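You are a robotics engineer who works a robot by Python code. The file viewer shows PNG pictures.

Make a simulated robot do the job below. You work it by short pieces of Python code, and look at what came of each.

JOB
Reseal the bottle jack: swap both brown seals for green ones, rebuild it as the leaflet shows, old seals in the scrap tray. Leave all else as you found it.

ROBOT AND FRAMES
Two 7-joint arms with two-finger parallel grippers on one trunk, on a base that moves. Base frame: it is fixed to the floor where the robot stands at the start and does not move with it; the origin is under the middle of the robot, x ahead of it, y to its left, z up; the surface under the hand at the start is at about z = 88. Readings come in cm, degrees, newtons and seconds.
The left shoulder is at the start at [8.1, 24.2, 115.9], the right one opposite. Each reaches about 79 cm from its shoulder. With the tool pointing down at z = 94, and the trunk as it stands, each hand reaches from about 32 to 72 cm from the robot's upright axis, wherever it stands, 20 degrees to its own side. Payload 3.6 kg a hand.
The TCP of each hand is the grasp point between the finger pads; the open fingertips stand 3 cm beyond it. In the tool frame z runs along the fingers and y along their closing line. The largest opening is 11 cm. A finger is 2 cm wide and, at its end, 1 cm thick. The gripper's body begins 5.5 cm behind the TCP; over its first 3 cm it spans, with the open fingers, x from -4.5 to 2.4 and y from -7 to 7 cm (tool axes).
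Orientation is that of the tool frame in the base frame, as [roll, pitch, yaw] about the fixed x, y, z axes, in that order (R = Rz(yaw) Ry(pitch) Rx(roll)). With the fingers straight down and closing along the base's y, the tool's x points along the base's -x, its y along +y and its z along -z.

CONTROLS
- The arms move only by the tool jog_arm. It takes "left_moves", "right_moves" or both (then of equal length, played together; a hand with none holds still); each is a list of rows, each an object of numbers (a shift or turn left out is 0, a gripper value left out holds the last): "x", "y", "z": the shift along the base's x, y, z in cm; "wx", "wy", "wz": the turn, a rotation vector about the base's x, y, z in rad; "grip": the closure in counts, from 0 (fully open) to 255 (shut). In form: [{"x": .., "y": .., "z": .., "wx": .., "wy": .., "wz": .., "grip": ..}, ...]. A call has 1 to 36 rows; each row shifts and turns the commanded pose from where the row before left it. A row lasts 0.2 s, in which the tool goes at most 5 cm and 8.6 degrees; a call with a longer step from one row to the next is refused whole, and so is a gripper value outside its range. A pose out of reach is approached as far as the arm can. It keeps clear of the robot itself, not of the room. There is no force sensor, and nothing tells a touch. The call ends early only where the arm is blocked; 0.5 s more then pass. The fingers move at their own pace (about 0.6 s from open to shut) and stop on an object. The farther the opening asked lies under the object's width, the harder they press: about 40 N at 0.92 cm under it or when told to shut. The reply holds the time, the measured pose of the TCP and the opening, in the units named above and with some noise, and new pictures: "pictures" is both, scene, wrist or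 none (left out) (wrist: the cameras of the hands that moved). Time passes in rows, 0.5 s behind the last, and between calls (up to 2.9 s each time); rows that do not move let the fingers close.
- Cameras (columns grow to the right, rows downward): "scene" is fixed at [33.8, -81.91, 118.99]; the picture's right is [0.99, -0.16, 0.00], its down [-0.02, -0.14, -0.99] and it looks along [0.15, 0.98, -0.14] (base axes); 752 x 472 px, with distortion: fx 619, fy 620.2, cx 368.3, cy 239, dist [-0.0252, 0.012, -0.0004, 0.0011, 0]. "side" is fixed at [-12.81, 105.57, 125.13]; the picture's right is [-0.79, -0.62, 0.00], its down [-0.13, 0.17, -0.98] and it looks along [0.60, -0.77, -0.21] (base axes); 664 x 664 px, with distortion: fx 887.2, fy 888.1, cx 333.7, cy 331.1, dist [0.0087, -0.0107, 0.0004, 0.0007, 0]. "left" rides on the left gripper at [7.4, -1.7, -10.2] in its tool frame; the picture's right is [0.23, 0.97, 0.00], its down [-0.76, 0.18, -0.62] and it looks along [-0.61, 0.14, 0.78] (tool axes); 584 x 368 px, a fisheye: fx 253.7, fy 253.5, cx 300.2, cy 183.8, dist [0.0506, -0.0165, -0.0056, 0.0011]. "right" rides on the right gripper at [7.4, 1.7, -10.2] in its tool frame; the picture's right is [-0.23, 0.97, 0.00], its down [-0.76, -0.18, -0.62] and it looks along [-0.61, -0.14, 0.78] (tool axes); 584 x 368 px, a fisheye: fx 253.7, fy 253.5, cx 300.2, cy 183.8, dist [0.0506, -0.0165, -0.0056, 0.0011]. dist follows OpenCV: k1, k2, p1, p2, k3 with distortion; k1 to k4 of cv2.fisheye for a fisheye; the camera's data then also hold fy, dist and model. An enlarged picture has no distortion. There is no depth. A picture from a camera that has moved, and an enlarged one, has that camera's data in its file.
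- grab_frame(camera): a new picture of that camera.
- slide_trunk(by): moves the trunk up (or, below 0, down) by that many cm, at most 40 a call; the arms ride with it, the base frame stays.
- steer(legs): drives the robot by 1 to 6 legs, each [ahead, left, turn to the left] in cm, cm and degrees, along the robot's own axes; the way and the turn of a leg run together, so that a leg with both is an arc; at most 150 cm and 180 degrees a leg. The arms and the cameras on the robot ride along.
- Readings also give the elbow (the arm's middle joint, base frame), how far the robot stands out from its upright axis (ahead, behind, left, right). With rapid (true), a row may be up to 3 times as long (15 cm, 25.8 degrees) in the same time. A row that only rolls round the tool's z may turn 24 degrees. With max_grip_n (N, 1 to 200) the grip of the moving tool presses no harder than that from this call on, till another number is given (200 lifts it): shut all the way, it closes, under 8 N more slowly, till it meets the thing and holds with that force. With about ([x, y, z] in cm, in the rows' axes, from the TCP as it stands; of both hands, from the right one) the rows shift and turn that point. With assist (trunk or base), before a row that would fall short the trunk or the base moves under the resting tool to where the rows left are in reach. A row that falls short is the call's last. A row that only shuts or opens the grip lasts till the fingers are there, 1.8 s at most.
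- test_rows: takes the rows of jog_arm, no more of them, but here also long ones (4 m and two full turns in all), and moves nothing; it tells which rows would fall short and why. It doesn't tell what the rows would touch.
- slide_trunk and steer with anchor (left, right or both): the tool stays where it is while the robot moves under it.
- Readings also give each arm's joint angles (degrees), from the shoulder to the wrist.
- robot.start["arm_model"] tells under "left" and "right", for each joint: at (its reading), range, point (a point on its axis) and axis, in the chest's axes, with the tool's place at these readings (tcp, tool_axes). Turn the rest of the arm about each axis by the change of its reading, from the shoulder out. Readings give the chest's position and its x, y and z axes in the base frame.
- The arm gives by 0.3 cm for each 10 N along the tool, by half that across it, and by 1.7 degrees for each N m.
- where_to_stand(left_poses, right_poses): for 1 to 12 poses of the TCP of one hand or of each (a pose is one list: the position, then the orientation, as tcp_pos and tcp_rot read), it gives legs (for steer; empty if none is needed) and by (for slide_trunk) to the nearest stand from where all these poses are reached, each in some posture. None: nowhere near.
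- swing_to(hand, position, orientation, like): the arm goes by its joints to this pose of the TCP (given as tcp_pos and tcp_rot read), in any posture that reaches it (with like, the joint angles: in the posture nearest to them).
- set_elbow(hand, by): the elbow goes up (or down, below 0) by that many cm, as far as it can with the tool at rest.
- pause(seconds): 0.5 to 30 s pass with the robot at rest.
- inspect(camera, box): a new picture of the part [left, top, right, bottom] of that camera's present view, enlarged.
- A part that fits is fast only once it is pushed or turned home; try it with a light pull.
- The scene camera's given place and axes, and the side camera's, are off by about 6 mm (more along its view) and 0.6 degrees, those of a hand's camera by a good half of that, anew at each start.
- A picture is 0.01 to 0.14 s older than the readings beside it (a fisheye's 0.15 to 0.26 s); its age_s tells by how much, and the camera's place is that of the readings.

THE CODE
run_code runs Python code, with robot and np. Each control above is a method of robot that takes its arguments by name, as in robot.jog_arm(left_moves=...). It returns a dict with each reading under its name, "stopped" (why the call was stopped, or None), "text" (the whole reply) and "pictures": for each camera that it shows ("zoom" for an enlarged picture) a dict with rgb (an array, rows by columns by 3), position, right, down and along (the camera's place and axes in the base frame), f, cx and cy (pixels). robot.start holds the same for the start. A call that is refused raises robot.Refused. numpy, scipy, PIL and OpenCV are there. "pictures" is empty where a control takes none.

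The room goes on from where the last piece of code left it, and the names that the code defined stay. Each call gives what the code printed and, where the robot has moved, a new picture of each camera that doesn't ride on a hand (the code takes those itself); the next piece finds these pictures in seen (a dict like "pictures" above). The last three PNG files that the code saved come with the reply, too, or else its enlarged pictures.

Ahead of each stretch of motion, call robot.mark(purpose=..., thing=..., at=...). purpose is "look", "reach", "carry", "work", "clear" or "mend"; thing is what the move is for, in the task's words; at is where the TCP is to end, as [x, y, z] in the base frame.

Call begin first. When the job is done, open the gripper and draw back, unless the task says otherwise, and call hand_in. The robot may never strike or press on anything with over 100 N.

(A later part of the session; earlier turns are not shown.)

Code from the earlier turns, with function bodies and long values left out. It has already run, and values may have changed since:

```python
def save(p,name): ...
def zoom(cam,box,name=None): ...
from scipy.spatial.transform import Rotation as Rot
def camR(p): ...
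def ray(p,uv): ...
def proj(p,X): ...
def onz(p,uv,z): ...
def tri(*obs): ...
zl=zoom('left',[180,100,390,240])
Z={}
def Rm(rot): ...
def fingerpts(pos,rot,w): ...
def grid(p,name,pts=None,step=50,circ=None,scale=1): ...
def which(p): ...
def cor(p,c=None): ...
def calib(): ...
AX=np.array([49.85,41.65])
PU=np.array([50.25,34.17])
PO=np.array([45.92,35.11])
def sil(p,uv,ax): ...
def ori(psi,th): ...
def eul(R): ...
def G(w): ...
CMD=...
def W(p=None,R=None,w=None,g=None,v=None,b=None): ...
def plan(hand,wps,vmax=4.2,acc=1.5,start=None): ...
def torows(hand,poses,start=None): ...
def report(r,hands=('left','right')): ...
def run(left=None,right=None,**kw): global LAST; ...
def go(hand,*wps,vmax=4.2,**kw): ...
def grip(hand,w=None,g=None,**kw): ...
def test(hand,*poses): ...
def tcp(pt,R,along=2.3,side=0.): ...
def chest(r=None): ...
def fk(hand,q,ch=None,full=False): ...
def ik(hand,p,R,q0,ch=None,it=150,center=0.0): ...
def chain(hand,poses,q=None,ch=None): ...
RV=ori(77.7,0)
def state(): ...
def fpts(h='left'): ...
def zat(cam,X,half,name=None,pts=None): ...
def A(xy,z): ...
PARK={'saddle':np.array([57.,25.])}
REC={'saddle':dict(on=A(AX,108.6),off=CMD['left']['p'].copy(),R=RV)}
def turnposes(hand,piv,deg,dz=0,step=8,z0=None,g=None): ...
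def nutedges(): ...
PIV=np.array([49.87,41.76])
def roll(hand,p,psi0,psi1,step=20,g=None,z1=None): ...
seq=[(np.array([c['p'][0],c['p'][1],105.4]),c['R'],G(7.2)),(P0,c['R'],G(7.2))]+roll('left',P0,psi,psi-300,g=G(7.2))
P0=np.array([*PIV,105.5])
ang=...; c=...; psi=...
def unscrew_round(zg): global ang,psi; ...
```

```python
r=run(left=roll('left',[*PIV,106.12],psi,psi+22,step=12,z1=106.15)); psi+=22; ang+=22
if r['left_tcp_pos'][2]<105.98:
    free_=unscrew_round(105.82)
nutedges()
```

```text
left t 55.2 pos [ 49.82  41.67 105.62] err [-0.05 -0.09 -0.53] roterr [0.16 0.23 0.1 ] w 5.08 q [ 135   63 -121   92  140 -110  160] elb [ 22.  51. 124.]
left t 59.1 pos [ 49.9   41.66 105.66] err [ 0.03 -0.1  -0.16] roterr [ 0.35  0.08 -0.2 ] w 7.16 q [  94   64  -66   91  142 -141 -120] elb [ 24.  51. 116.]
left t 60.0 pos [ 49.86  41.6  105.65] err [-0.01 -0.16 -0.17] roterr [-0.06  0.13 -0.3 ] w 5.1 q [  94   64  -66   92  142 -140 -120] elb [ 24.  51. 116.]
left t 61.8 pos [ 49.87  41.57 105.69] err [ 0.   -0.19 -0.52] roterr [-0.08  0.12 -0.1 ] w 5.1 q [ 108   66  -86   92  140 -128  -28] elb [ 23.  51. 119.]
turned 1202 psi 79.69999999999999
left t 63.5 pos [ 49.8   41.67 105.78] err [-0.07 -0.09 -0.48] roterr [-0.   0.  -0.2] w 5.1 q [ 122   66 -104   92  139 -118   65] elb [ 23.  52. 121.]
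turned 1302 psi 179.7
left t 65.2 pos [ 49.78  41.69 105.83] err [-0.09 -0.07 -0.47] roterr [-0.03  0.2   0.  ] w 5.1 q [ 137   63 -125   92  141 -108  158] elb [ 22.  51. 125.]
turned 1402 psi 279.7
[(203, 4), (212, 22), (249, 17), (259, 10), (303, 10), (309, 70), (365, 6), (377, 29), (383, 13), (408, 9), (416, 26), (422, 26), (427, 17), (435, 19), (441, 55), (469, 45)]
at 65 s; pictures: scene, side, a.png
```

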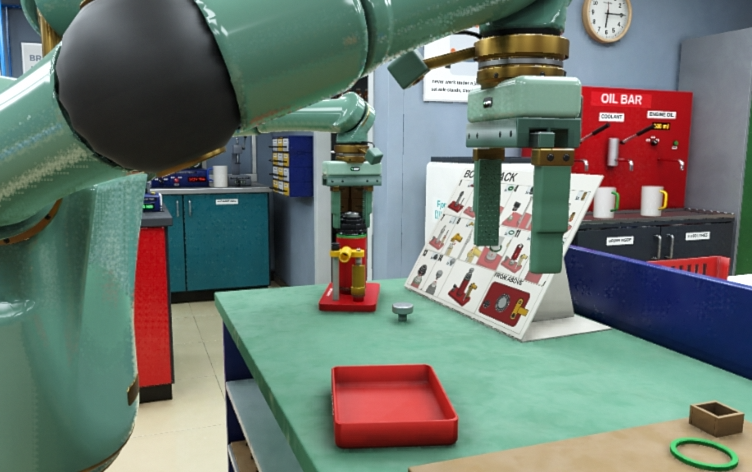

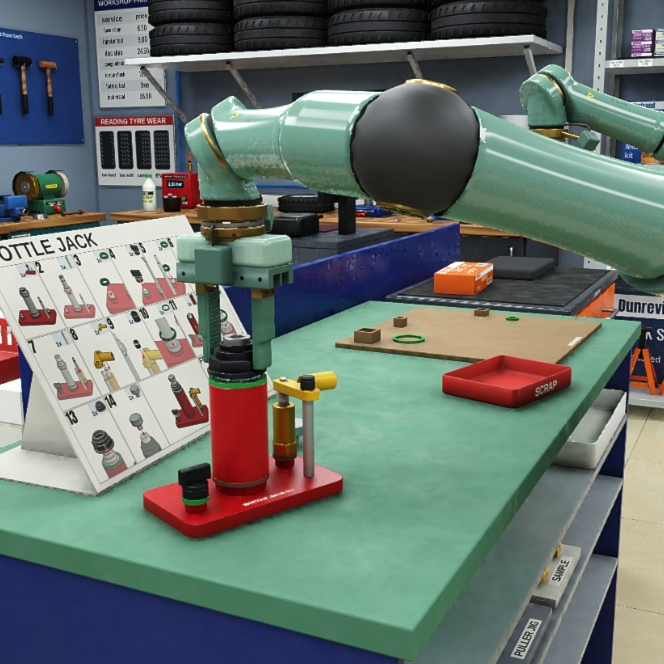

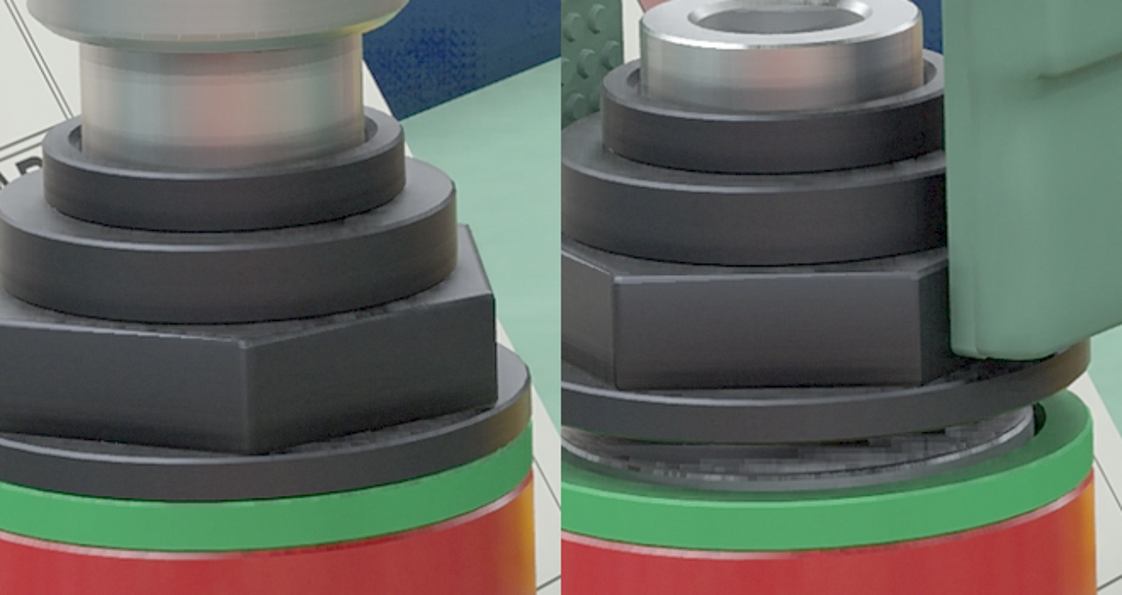

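```python
free_=unscrew_round(105.97)
if not free_: free_=unscrew_round(106.1)
print(free_)
nutedges()
```

```text
left t 69.0 pos [ 49.84  41.7  105.74] err [-0.03 -0.06 -0.23] roterr [-0.12  0.26 -0.3 ] w 7.18 q [  95   64  -67   91  142 -139 -121] elb [ 24.  51. 116.]
left t 69.9 pos [ 49.89  41.6  105.88] err [ 0.02 -0.16 -0.09] roterr [-0.28  0.1  -0.2 ] w 5.08 q [  95   64  -67   91  142 -139 -121] elb [ 24.  51. 116.]
left t 71.8 pos [ 49.85  41.57 106.19] err [-0.02 -0.19 -0.17] roterr [0.  0.  0.1] w 5.08 q [ 110   66  -87   91  140 -128  -28] elb [ 23.  51. 119.]
turned 1502 psi 79.69999999999999
left t 73.4 pos [ 49.89  41.57 106.22] err [ 0.02 -0.19 -0.19] roterr [-0.1  0.3  0.2] w 5.08 q [ 124   65 -106   91  140 -118   65] elb [ 23.  51. 122.]
turned 1602 psi 179.7
left t 75.1 pos [ 49.88  41.81 106.19] err [ 0.01  0.05 -0.27] roterr [-0.03  0.2   0.  ] w 5.08 q [ 140   62 -127   91  142 -108  158] elb [ 22.  51. 125.]
turned 1702 psi 279.7
left t 79.0 pos [ 49.87  41.6  106.11] err [ 0.   -0.16  0.01] roterr [ 0.07  0.19 -0.1 ] w 7.18 q [  96   64  -68   91  142 -140 -120] elb [ 24.  51. 116.]
left t 79.9 pos [ 49.84  41.58 106.16] err [-0.03 -0.18  0.06] roterr [ 0.03  0.09 -0.2 ] w 5.08 q [  96   64  -68   91  142 -140 -120] elb [ 24.  51. 116.]
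left t 81.8 pos [ 49.81  41.7  106.32] err [-0.06 -0.06 -0.17] roterr [-0.08  0.12  0.2 ] w 5.08 q [ 110   66  -87   91  140 -128  -28] elb [ 23.  52. 119.]
turned 1802 psi 79.69999999999999
left t 83.4 pos [ 49.85  41.7  106.31] err [-0.02 -0.06 -0.23] roterr [-0.1  0.1  0.1] w 5.08 q [ 124   65 -106   91  140 -118   65] elb [ 23.  51. 122.]
turned 1902 psi 179.7
left t 85.0 pos [ 49.69  41.7  106.33] err [-0.18 -0.06 -0.25] roterr [-0.07  0.39  0.1 ] w 5.08 q [ 138   62 -125   91  142 -109  158] elb [ 22.  51. 125.]
turned 2002 psi 279.7
False
[(224, 9), (229, 16), (236, 11), (282, 21), (288, 35), (345, 4), (353, 8), (359, 24), (386, 12), (391, 5), (400, 19), (415, 35), (422, 87), (428, 61), (433, 13), (441, 48), (469, 45)]
at 85 s; pictures: scene, side, a.png
```

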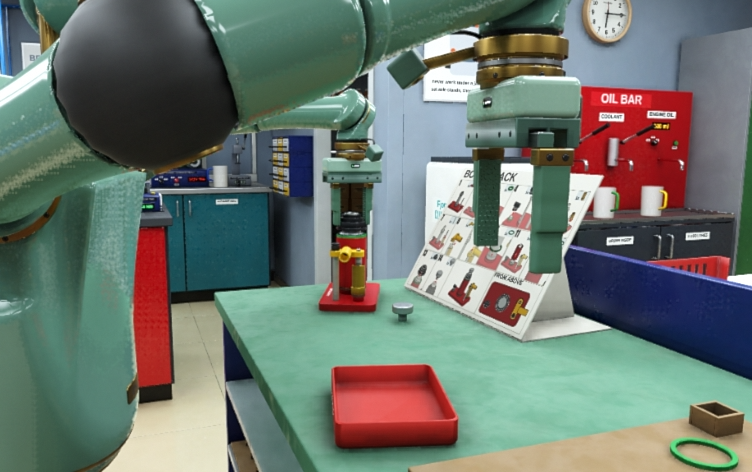

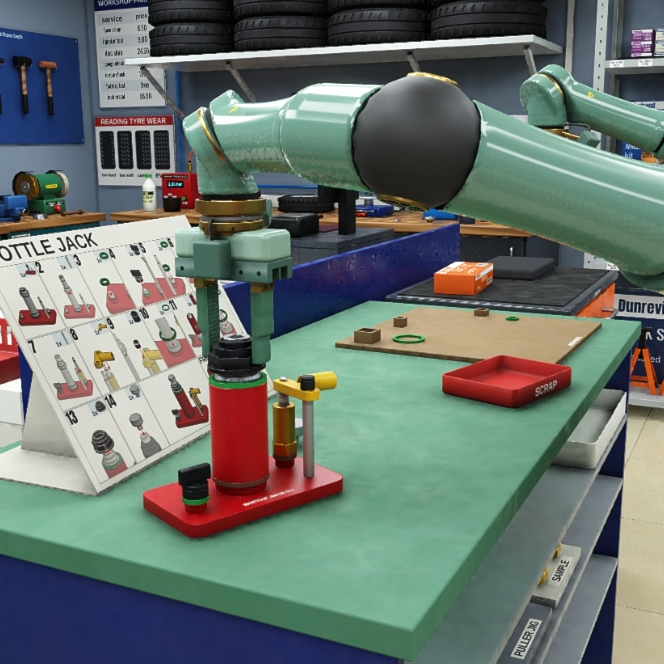

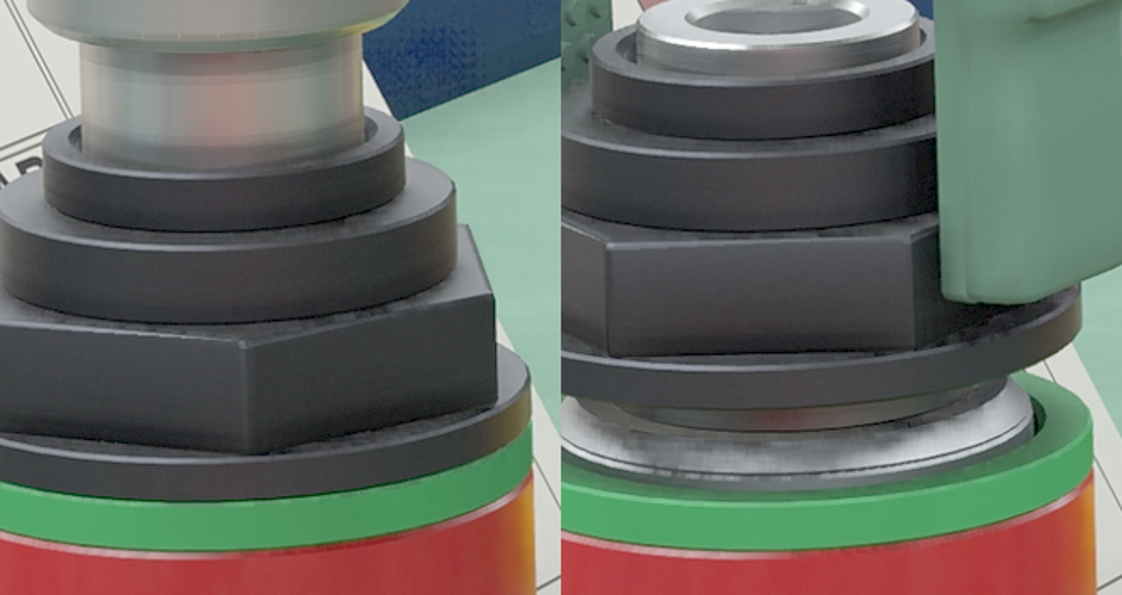

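```python
PARK['nut']=np.array([37.5,24.])
RN=ori(100,0)
robot.mark(purpose='carry',thing='top nut',at=[*PARK['nut'],91.8])
wp=[W([49.9,41.66,108.5],ori(279.7,0),v=1.2,b=1),W([49.9,41.66,112],ori(265,0),b=1.5),W([42,30,110],ori(180,0),b=5),W([*PARK['nut'],101],ori(110,0),b=4),W([*PARK['nut'],93],RN,b=1),W([*PARK['nut'],92.4],v=1)]
test('left',*[(w['p'],w['R'] if w['R'] is not None else RN) for w in wp])
go('left',*wp)
p1=zat('side',[*PARK['nut'],90],5.5,'a.png',[[*PARK['nut'],88]]); p2=zat('scene',[*PARK['nut'],90],5,'b.png',[[*PARK['nut'],88]])
p3=zat('side',[*AX,103],5.5,'c.png'); Z['d_neck']=p3
```

```text
every row is in reach
left t 91.0 pos [37.5  23.88 92.21] err [ 0.   -0.12 -0.19] roterr [-0.13  0.18  0.1 ] w 5.08 q [  96   61  -95  132  114 -102   23] elb [ 26.  51. 114.]
at 91 s; pictures: scene, side, a.png, b.png, c.png
```

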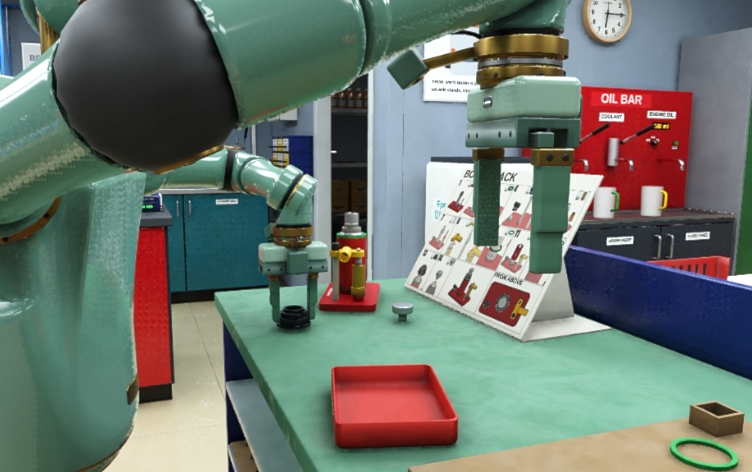

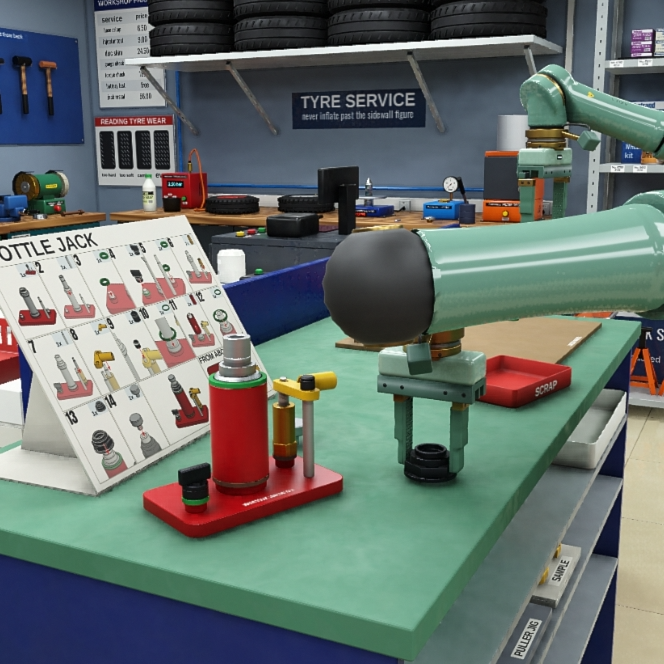

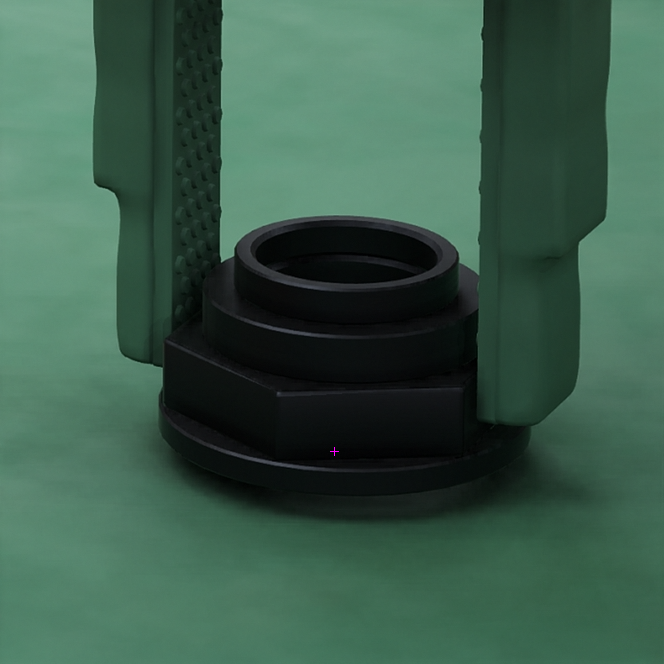

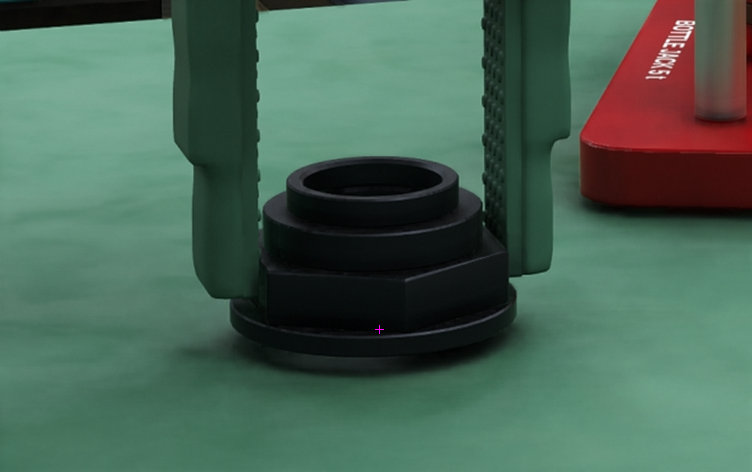

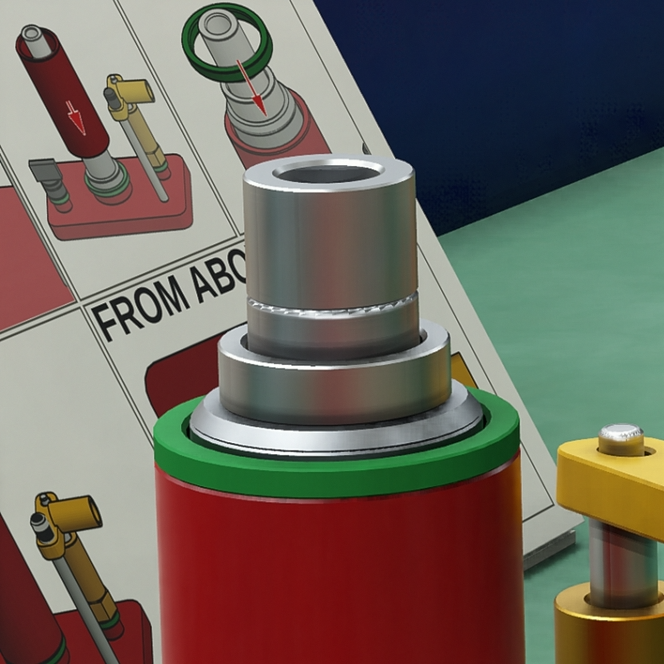

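```python
def axis2(obs):
    """vertical axis from silhouette pairs [(pic,(uL,v),(uR,v)),...]"""
    A_=[];b=[]
    for p,a,c in obs:
        o,d1=ray(cor(p),a);o,d2=ray(cor(p),c); d=d1[:2]/np.linalg.norm(d1[:2])+d2[:2]/np.linalg.norm(d2[:2]); n=np.array([d[1],-d[0]]);n/=np.linalg.norm(n); A_.append(n);b.append(n@o[:2])
    return np.linalg.lstsq(np.array(A_),np.array(b),rcond=None)[0]
nx=axis2([(p1,(160,410),(530,420)),(p2,(230,312),(517,305))]); print('nut axis',nx,sil(p1,(160,425),nx),sil(p2,(230,325),nx))
for n,a,b in [('neck top',(218,343),(450,337)),('neck bot',(220,394),(452,388)),('collar',(187,421),(483,412))]: print(n,sil(p3,a,AX),sil(p3,b,AX))
go('left',W([*PARK['nut'],91.9],v=.5))
REC['nut']=dict(off=CMD['left']['p'].copy(),R=RN)
robot.mark(purpose='clear',thing='top nut',at=[*PARK['nut'],97])
grip('left',w=7.0)
robot.mark(purpose='reach',thing='green top seal',at=[*AX,104.2])
OFF=np.array([.02,.1])
go('left',W([*PARK['nut'],97],v=3),W([40,28,109],ori(90,0),w=7.3,b=5),W(A(AX,111),RV,b=2),W(A(AX,104.3),v=2))
p1=zat('scene',[*AX,102],4.8,'a.png',fpts()); p2=zat('side',[*AX,103],5.5,'b.png',fpts())
```

```text
nut axis [37.39 23.89] (-2.98, 88.37) (-3.02, 88.26)
neck top (-1.91, 102.98) (1.89, 102.95)
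neck bot (-1.91, 102.12) (1.9, 102.08)
collar (-2.46, 101.68) (2.4, 101.66)
left t 91.6 pos [37.5  23.83 91.86] err [ 0.   -0.17 -0.04] roterr [-0.04  0.2   0.2 ] w 5.08 q [  95   61  -96  132  113 -102   23] elb [ 26.  50. 114.]
left t 92.3 pos [37.48 23.81 91.8 ] err [-0.02 -0.19 -0.1 ] roterr [-0.12  0.08  0.2 ] w 6.96 q [  95   61  -96  132  113 -102   23] elb [ 26.  50. 114.]
left t 95.7 pos [ 49.85  41.72 104.2 ] err [-0.02 -0.03 -0.1 ] roterr [ 0.17 -0.14 -0.1 ] w 7.29 q [ 102   66  -80   92  137 -128  -30] elb [ 23.  52. 117.]
at 96 s; pictures: scene, side, a.png, b.png
```

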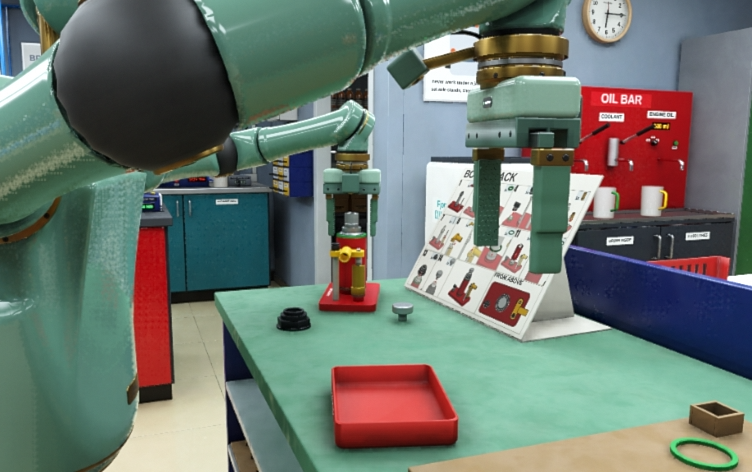

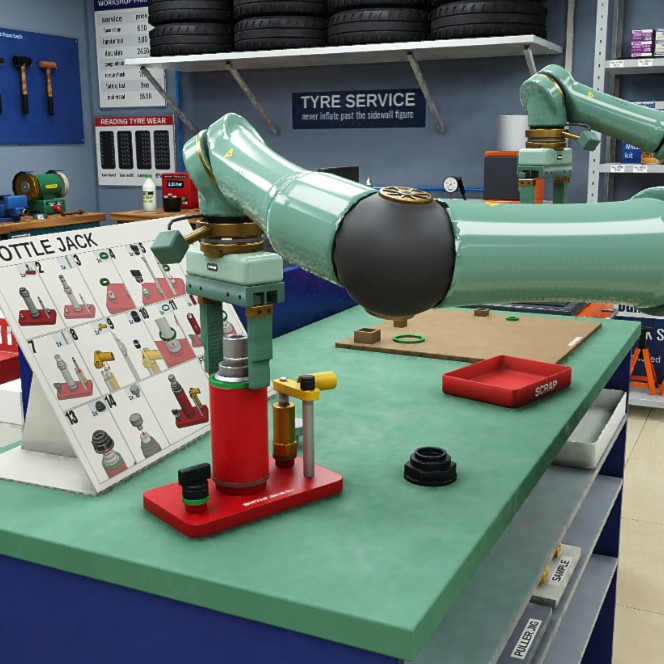

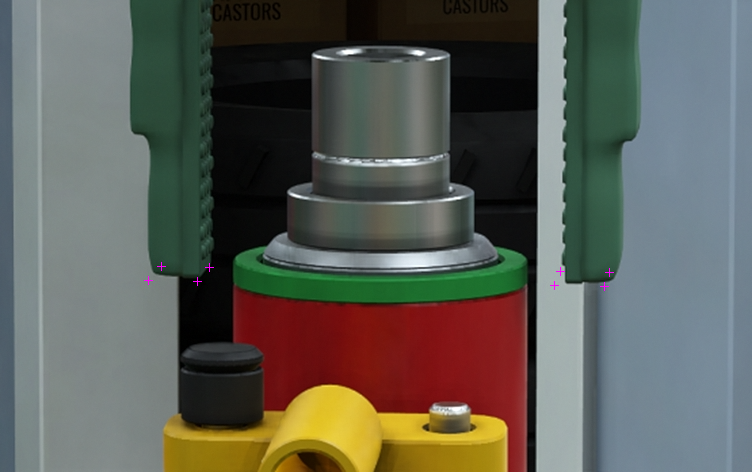

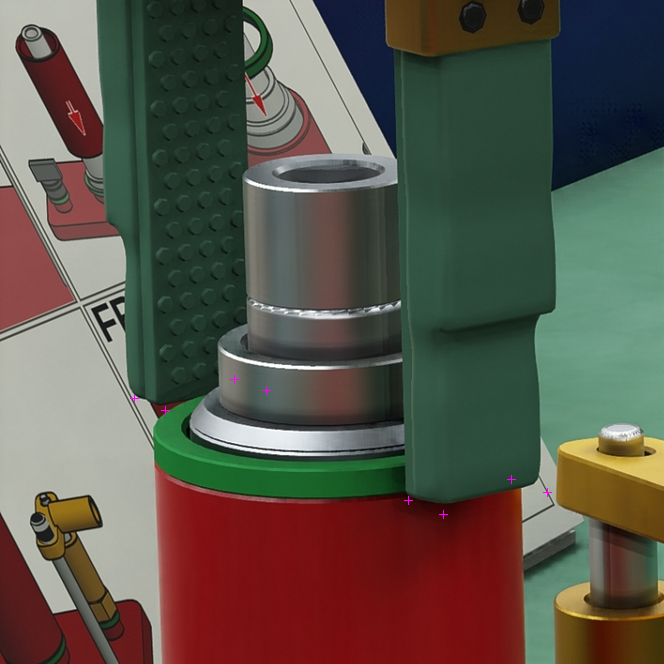

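```python
go('left',W([49.76,41.73,104.1],v=.5,w=6.6))
grip('left',g=255,max_grip_n=25)
REC['topseal']=dict(on=CMD['left']['p'].copy(),R=RV)
p0=zat('scene',[*AX,102],4.8,'c.png')
robot.mark(purpose='work',thing='green top seal',at=[*AX,105.1])
go('left',W([49.76,41.73,105.1],v=.35))
p1=zat('scene',[*AX,102],4.8,'a.png'); p2=zat('side',[*AX,103],5.5,'b.png')
```

```text
left t 96.3 pos [ 49.69  41.61 104.08] err [-0.07 -0.12 -0.02] roterr [ 0.2  -0.04 -0.1 ] w 6.57 q [ 102   66  -80   92  137 -128  -30] elb [ 23.  52. 117.]
left t 97.1 pos [ 49.67  41.62 104.1 ] err [-0.09 -0.11  0.  ] roterr [ 0.2  -0.04 -0.1 ] w 5.89 q [ 102   66  -80   92  137 -128  -30] elb [ 23.  52. 117.]
left t 98.0 pos [ 49.86  41.57 104.98] err [ 0.1  -0.16 -0.12] roterr [ 0.17 -0.14 -0.1 ] w 5.89 q [ 104   66  -80   92  139 -129  -29] elb [ 23.  52. 117.]
at 98 s; pictures: scene, side, c.png, a.png, b.png
```

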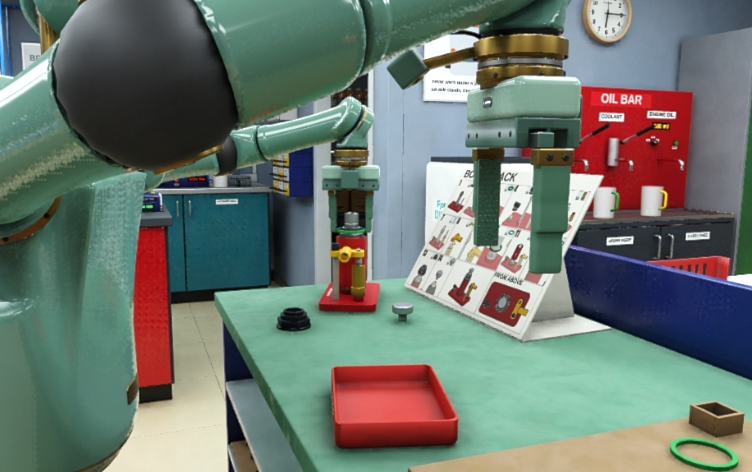

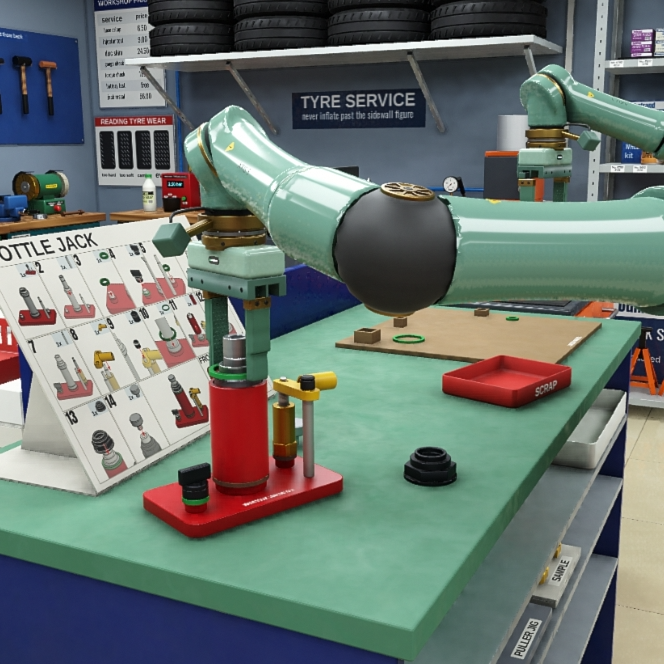

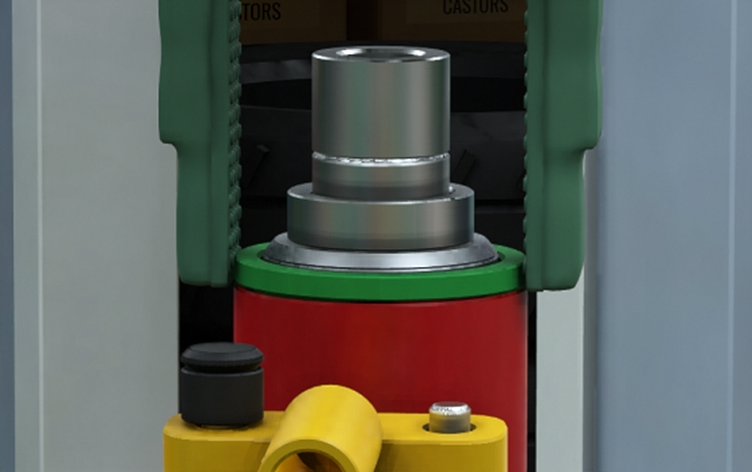

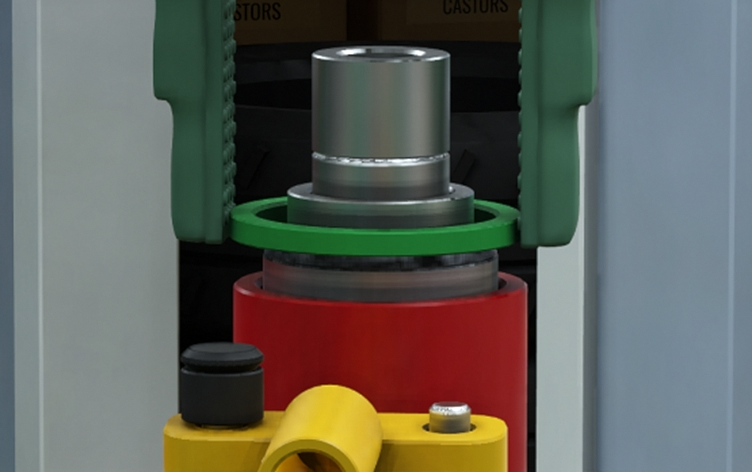

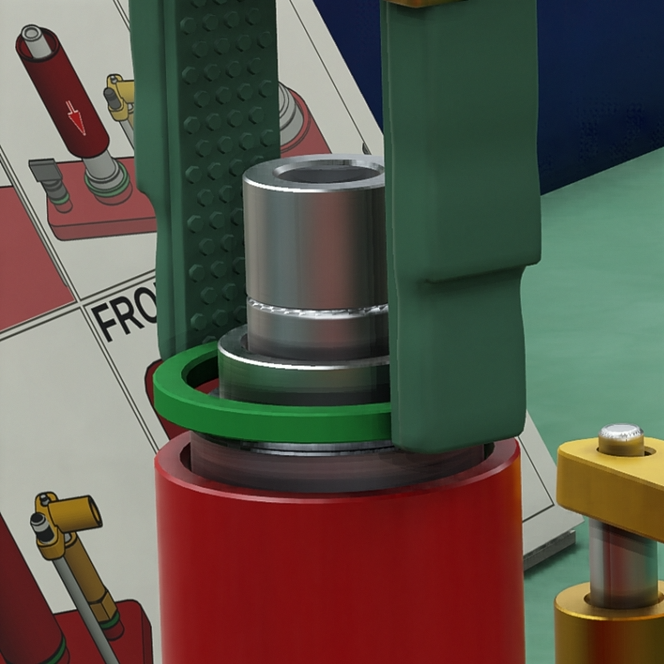

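```python
PARK['topseal']=np.array([38.5,13.5])
robot.mark(purpose='carry',thing='green top seal',at=[*PARK['topseal'],91.1])
wp=[W([49.85,41.7,111.5],RV,v=2.5,b=1.5),W([41,22,108],b=6),W([*PARK['topseal'],98],b=4),W([*PARK['topseal'],92],b=.5),W([*PARK['topseal'],91.12],v=.6)]
test('left',*[(w['p'],RV) for w in wp])
go('left',*wp)
p0=zat('side',[*PARK['topseal'],89],5.5,'a.png')
REC['topseal']['off']=CMD['left']['p'].copy()
robot.mark(purpose='clear',thing='green top seal',at=[*PARK['topseal'],96])
grip('left',w=7.3)
robot.mark(purpose='reach',thing='reservoir',at=[*AX,101.8])
OFF=np.array([-.03,.08])
go('left',W([*PARK['topseal'],96],v=3),W([41,24,109],w=7.5,b=6),W(A(AX,111),RV,b=2),W(A(AX,101.8),v=2.5))
REC['res']=dict(on=CMD['left']['p'].copy(),R=RV)
grip('left',g=255,max_grip_n=40)
robot.mark(purpose='work',thing='reservoir',at=[*AX,102.8])
go('left',W(A(AX,102.8),v=.35))
p1=zat('scene',[*AX,97],9,'b.png'); p2=zoom('side',[170,435,280,545],'c.png')
```

```text
every row is in reach
left t 101.5 pos [38.66 13.26 91.12] err [ 0.16 -0.24  0.  ] roterr [ 0.17 -0.14 -0.1 ] w 5.89 q [  92   39  -94  125  114 -105   17] elb [ 34.  42. 113.]
left t 102.1 pos [38.61 13.25 91.08] err [ 0.11 -0.25 -0.04] roterr [ 0.2  -0.04 -0.1 ] w 7.33 q [  92   40  -94  125  113 -105   17] elb [ 34.  42. 113.]
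left t 105.7 pos [ 49.84  41.76 101.74] err [ 0.02  0.03 -0.06] roterr [-0.02 -0.1   0.  ] w 7.51 q [ 100   67  -82   94  133 -122  -34] elb [ 23.  52. 116.]
left t 106.4 pos [ 49.78  41.71 101.76] err [-0.04 -0.02 -0.04] roterr [ 0.06 -0.22 -0.  ] w 5.95 q [ 100   67  -82   94  133 -122  -34] elb [ 23.  52. 116.]
left t 107.4 pos [ 49.78  41.68 102.58] err [-0.04 -0.05 -0.22] roterr [-0.02 -0.1   0.  ] w 5.95 q [ 101   67  -82   93  134 -124  -33] elb [ 23.  52. 117.]
at 107 s; pictures: scene, side, a.png, b.png, c.png
```

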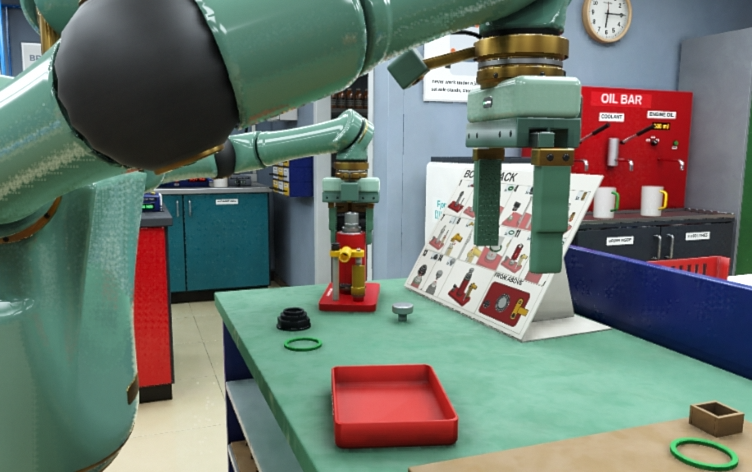

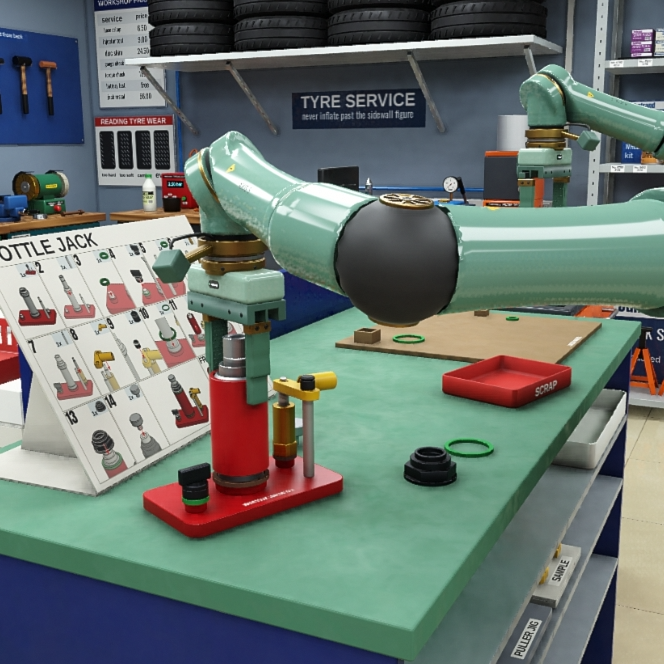

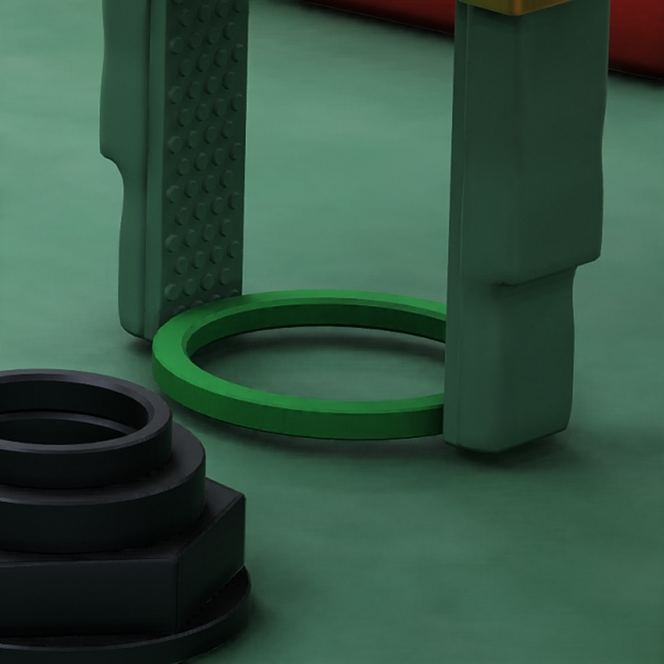

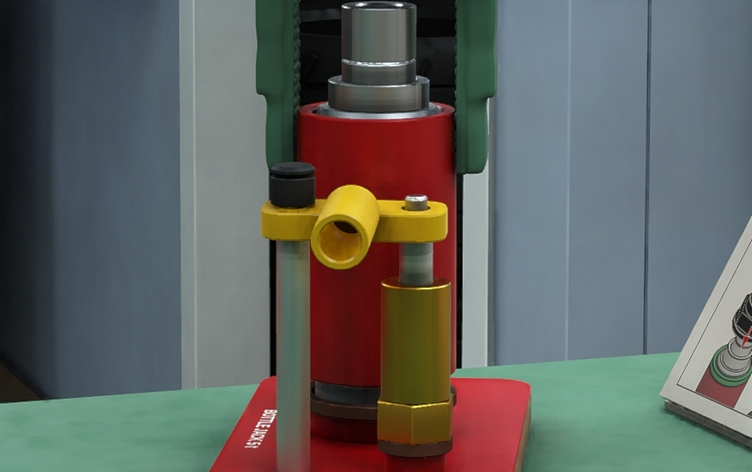

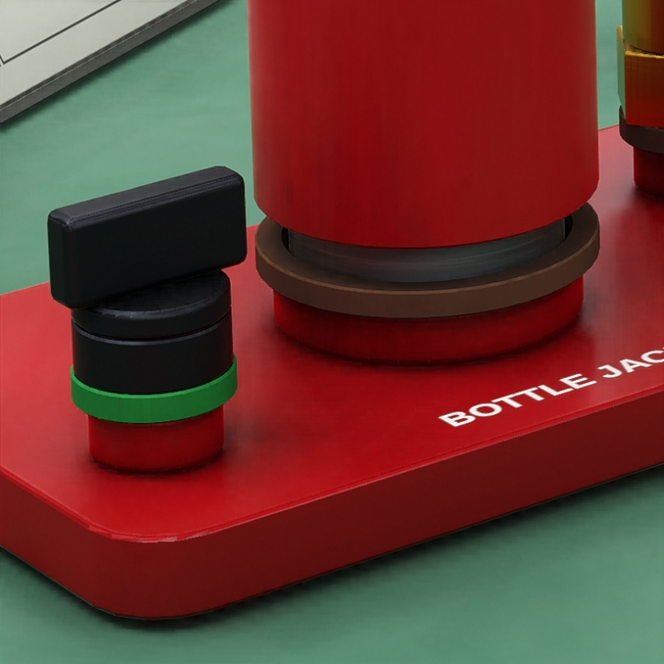

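```python
PARK['res']=np.array([60.,11.])
robot.mark(purpose='carry',thing='reservoir',at=[*PARK['res'],98.8])
wp=[W(A(AX,118.6),RV,v=2.2,b=.8),W([53,32,118],b=4),W([*PARK['res'],105],b=4),W([*PARK['res'],100],b=.5),W([*PARK['res'],98.85],v=.6)]
test('left',*[(w['p'],RV) for w in wp])
go('left',*wp)
p0=zat('scene',[*PARK['res'],90],5,'a.png',[[*PARK['res'],88]])
p1=zat('side',[*AX,98],10,'b.png'); Z['d_bare']=p1; p2=zoom('side',[170,435,280,545],'c.png'); Z['d_seat']=p2
```

```text
every row is in reach
left t 112.0 pos [60.07 10.92 98.77] err [ 0.07 -0.08 -0.08] roterr [-0.02 -0.1   0.  ] w 5.95 q [ 105   17  -95   66  130 -108  -19] elb [ 39.  31. 118.]
at 112 s; pictures: scene, side, a.png, b.png, c.png
```

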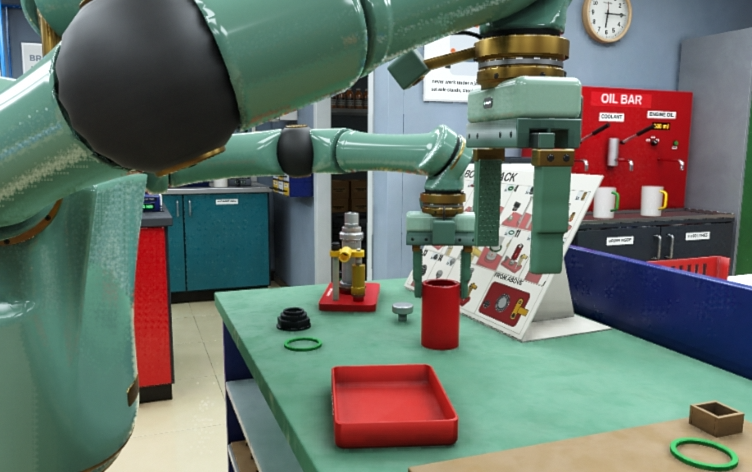

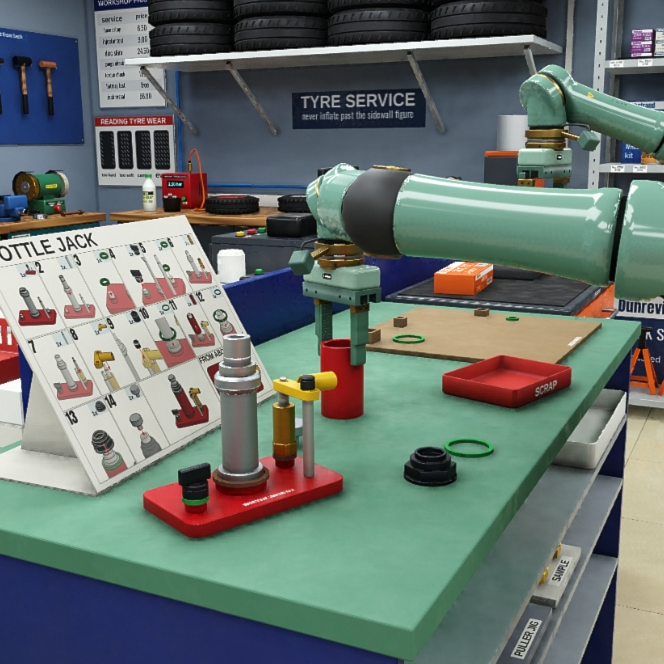

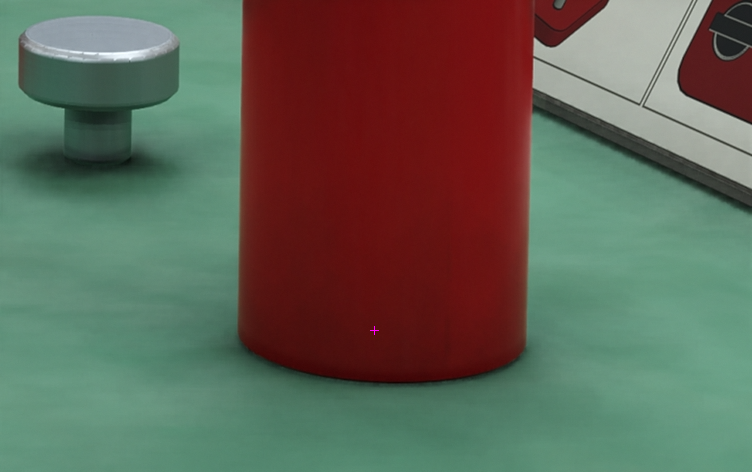

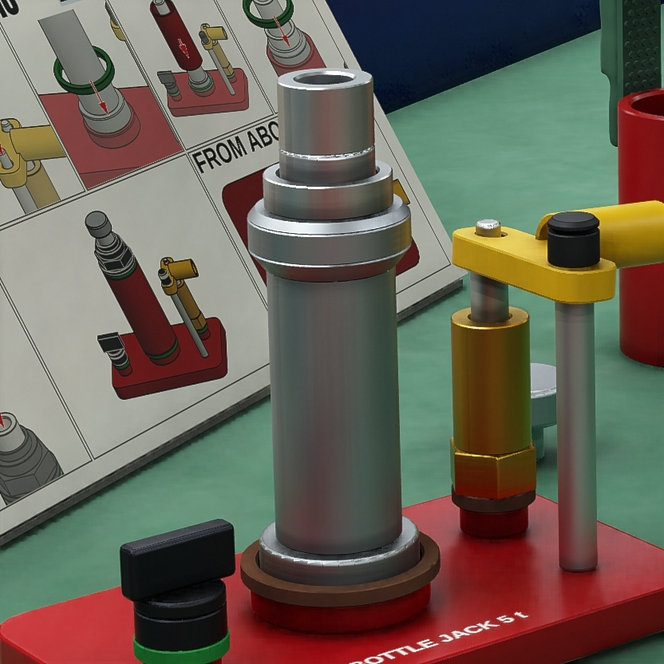

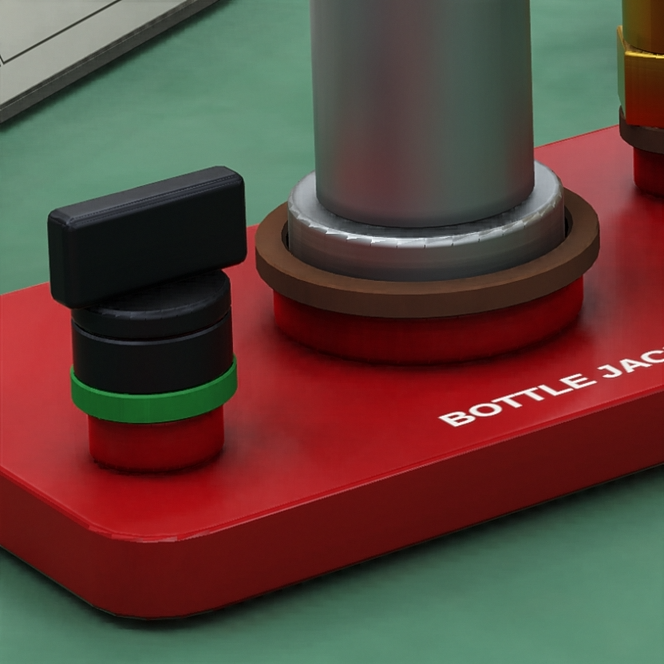

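```python
REC['res']['off']=CMD['left']['p'].copy()
VA=np.array([49.16,48.82])
T=cor(Z['d_bot'])
for z in (93.9,94.1,94.3):
    c4=np.array([onz(T,uv,z) for uv in [(222,165),(245,176),(66,221),(47,209)]]); print(z,c4[:,:2].ravel(),c4.mean(0))
print(tri((T,(245,176)),(zl,(453,377))),tri((T,(66,221)),(zl,(512,400))))
B=Z['d_bare']
for n,a,b in [('collar top',(248,216),(410,210)),('collar bot',(249,245),(411,240)),('cyl',(267,275),(395,270)),('spigot top',(259,545),(419,538))]: print(n,sil(B,a,AX),sil(B,b,AX))
def boxpts(x,y,z,s=.4):
    ax=[np.linspace(a,b,max(2,int(np.ceil((b-a)/s))+1)) for a,b in (x,y,z)]
    g=np.stack(np.meshgrid(*ax,indexing='ij'),-1); m=np.zeros(g.shape[:3],bool); m[[0,-1]]=1;m[:,[0,-1]]=1;m[:,:,[0,-1]]=1; return g[m]
def gripper_pts(w,hand='left'):
    P={}; h=w/2
    f=np.concatenate([boxpts((-1,1),(h,h+1.15),(.1,3),.3),boxpts((-1,1),(h,h+1.55),(-4.3,.1),.3),boxpts((-1.25,1.25),(h-.1,h+2),(-5.5,-4.3))])
    P['finger']=np.concatenate([f,f*[1,-1,1]])
    P['body']=np.concatenate([boxpts((-4.5,2.4),(-7,7),(-8.5,-5.5),.6),boxpts((-4.5,3),(-7,7),(-12,-8.5),.8)])
    t,z=np.meshgrid(np.linspace(0,6.28,24),np.linspace(-24,-12,12)); P['wrist']=np.stack([4.5*np.cos(t),4.5*np.sin(t),z],-1).reshape(-1,3)
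    s=-1 if hand=='left' else 1
    al=np.array([-.61,-.14*s,.78]);ri=np.array([-.23*s,.97,0]);dn=np.cross(al,ri)
    P['cam']=boxpts((-1.7,1.7),(-1.7,1.7),(-3.2,.2),.6)@np.array([ri,dn,al])+[7.4,1.7*s,-10.2]
    return P
UJ=np.array([.977,-.213]);VJ=np.array([.213,.977])
def cyl(xy,r,z0,z1): return ('c',np.array(xy,float),r,z0,z1)
def box(xy,u,hu,hv,z0,z1): return ('b',np.array(xy,float),np.array(u,float),hu,hv,z0,z1)
YC=(PU+PO)/2
OB={'table':[box([60,0],[.977,.215],60,90,80,88)],'base':[box(AX,UJ,5.5,10.7,88,89.6)],
'column':[cyl(AX,1.9,88,103),cyl(AX,1.4,88,105.8),cyl(AX,2.43,100.1,101.7),cyl(AX,2.43,88,91.9),cyl(AX,2.73,88,90.5)],
'post':[cyl(PO,.6,88,98.25),cyl(PO,.4,88,100.5)],'valve':[cyl(VA,1.37,88,92.7),box(VA,UJ,.4,1.8,92.6,94.2)],
'stub':[cyl(PU,1.1,88,90.5),cyl(PU,.7,88,92)],
'cap':[cyl(PO,.8,99.4,100.8)],'yoke':[box(YC,UJ,3.35,.9,98.25,99.4),box(YC-VJ*2.5,UJ,1,2.4,97.9,99.9)],'plunger':[cyl(PU,.6,92,99.75)],'barrel':[cyl(PU,1.4,90.5,96.65)],
'saddle':[cyl(PARK['saddle'],1.9,88,91)],'nut':[cyl(PARK['nut'],3,88,91)],'topseal':[cyl(PARK['topseal'],3,88,88.5)],'res':[cyl(PARK['res'],3,88,98.1)],
'leaflet':[box(np.array([68.4,30.8])+np.array([.967,.254])*(10+k*1.1),[.967,.254],10,21.3,88,89+2*k) for k in range(14)]}
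def sdf(o,X):
    if o[0]=='c': d=np.stack([np.linalg.norm(X[:,:2]-o[1],axis=1)-o[2],np.abs(X[:,2]-(o[3]+o[4])/2)-(o[4]-o[3])/2],1)
    else:
        q=X[:,:2]-o[1]; u=o[2]; d=np.stack([np.abs(q@u)-o[3],np.abs(q@np.array([-u[1],u[0]]))-o[4],np.abs(X[:,2]-(o[5]+o[6])/2)-(o[6]-o[5])/2],1)
    return np.linalg.norm(np.maximum(d,0),axis=1)+np.minimum(d.max(1),0)
def clear(poses,hand='left',skip=(),wmin=0,lim=2.0,held=None):
    best={}
    ps=[]
    for i,(p,R,g) in enumerate(poses):
        if i: ps.append((i-.5,(p+poses[i-1][0])/2,Rot.from_matrix([R,poses[i-1][1]]).mean().as_matrix(),(g+poses[i-1][2])/2))
        ps.append((i,p,R,g))
    for i,p,R,g in ps:
        GP=gripper_pts(max(11*(1-g/255),wmin),hand)
        if held is not None: GP['held']=held
        for gn,Q in GP.items():
            X=Q@R.T+p
            for n,os_ in OB.items():
                if n in skip: continue
                d=min(sdf(o,X).min() for o in os_)
                if d<best.get((gn,n),(lim,))[0]: best[(gn,n)]=(round(float(d),2),i)
    print('clearance',len(poses),'rows',sorted([(v[0],k,v[1]) for k,v in best.items()]))
def corner(pt,R): return np.array(pt,float)-R[:,2]*3+R[:,0]*1
for ps_,th in ((-12,60),(-6,60),(0,60),(-3,62)):
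    R=ori(ps_,th); print(ps_,th); clear([(corner([*AX,z],R),R,G(6.8)) for z in np.arange(90.1,107,2)])
```

```text
93.9 [49.3  46.98 48.62 47.1  49.45 50.29 50.1  50.12] [49.37 48.62 93.9 ]
94.1 [48.91 47.35 48.23 47.47 49.06 50.64 49.7  50.46] [48.98 48.98 94.1 ]
94.3 [48.51 47.71 47.84 47.84 48.66 50.99 49.3  50.81] [48.58 49.34 94.3 ]
(array([48.69, 47.07, 93.9 ]), [0.03, 0.03]) (array([49.36, 50.44, 94.02]), [0.07, 0.07])
collar top (-2.39, 101.73) (2.37, 101.74)
collar bot (-2.39, 100.84) (2.38, 100.82)
cyl (-1.9, 99.9) (1.88, 99.91)
spigot top (-2.42, 91.47) (2.4, 91.46)
-12 60
clearance 9 rows [(0.11, ('finger', 'valve'), 0.5), (0.5, ('finger', 'base'), 0), (0.68, ('finger', 'column'), 0), (1.35, ('finger', 'yoke'), 3.5), (1.44, ('finger', 'barrel'), 2), (1.46, ('finger', 'cap'), 4.5), (1.66, ('finger', 'post'), 3), (2.0, ('finger', 'stub'), 0)]
-6 60
clearance 9 rows [(0.3, ('finger', 'valve'), 0), (0.5, ('finger', 'base'), 0), (0.68, ('finger', 'column'), 0), (0.94, ('finger', 'yoke'), 3), (1.16, ('finger', 'cap'), 4), (1.28, ('body', 'yoke'), 1), (1.36, ('finger', 'post'), 3), (1.45, ('finger', 'barrel'), 2), (1.64, ('body', 'cap'), 1.5), (1.84, ('body', 'post'), 0.5), (1.87, ('finger', 'stub'), 0)]
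0 60
clearance 9 rows [(0.34, ('finger', 'yoke'), 1.5), (0.46, ('body', 'yoke'), 1), (0.5, ('finger', 'base'), 0), (0.54, ('finger', 'valve'), 0), (0.68, ('finger', 'column'), 0), (0.78, ('finger', 'cap'), 2.5), (0.94, ('body', 'cap'), 1.5), (0.98, ('finger', 'post'), 0), (1.14, ('body', 'post'), 0.5), (1.52, ('finger', 'barrel'), 0), (1.83, ('finger', 'stub'), 0)]
-3 62
clearance 9 rows [(0.43, ('finger', 'valve'), 0.5), (0.5, ('finger', 'base'), 0), (0.68, ('finger', 'column'), 0), (0.71, ('finger', 'yoke'), 3), (0.98, ('finger', 'cap'), 4), (1.12, ('body', 'yoke'), 1), (1.18, ('finger', 'post'), 3), (1.49, ('finger', 'barrel'), 0), (1.54, ('body', 'cap'), 1.5), (1.74, ('body', 'post'), 0), (1.84, ('finger', 'stub'), 0)]
at 112 s; pictures: none, as the robot has not moved
```

```python
RL=ori(-5,60)
R1=ori(45,25)
wp=[W([*PARK['res'],104],RV,v=3,b=2),W(corner([50,22,105],R1),R1,w=6.7,b=6),W(corner([42.5,41.5,104.5],RL),RL,b=3),W(corner([49.0,41.8,99.5],RL),v=2.5,b=1.5),W(corner([49.85,41.72,95],RL),v=1.5)]
s0=dict(CMD['left']); s0['g']=G(7.5)
ps=plan('left',wp,start=s0); clear(ps); test('left',*[(p,R) for p,R,g in ps[:36]])
```

```text
clearance 23 rows [(0.75, ('finger', 'res'), 0.5), (0.85, ('finger', 'column'), 19), (1.0, ('finger', 'yoke'), 22), (1.21, ('finger', 'cap'), 18.5), (1.43, ('finger', 'post'), 21.5), (1.44, ('finger', 'valve'), 22), (1.6, ('finger', 'barrel'), 22)]
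left hand would fall short: row 13, 14, 15 (row 13: joint 4 at its end (1 is at the shoulder); short by 1.4 cm and 4.0 degrees; another posture of the arm reaches the last pose; with assist the robot looks for a place from which the rows are in reach)
at 112 s; pictures: scene, side
```

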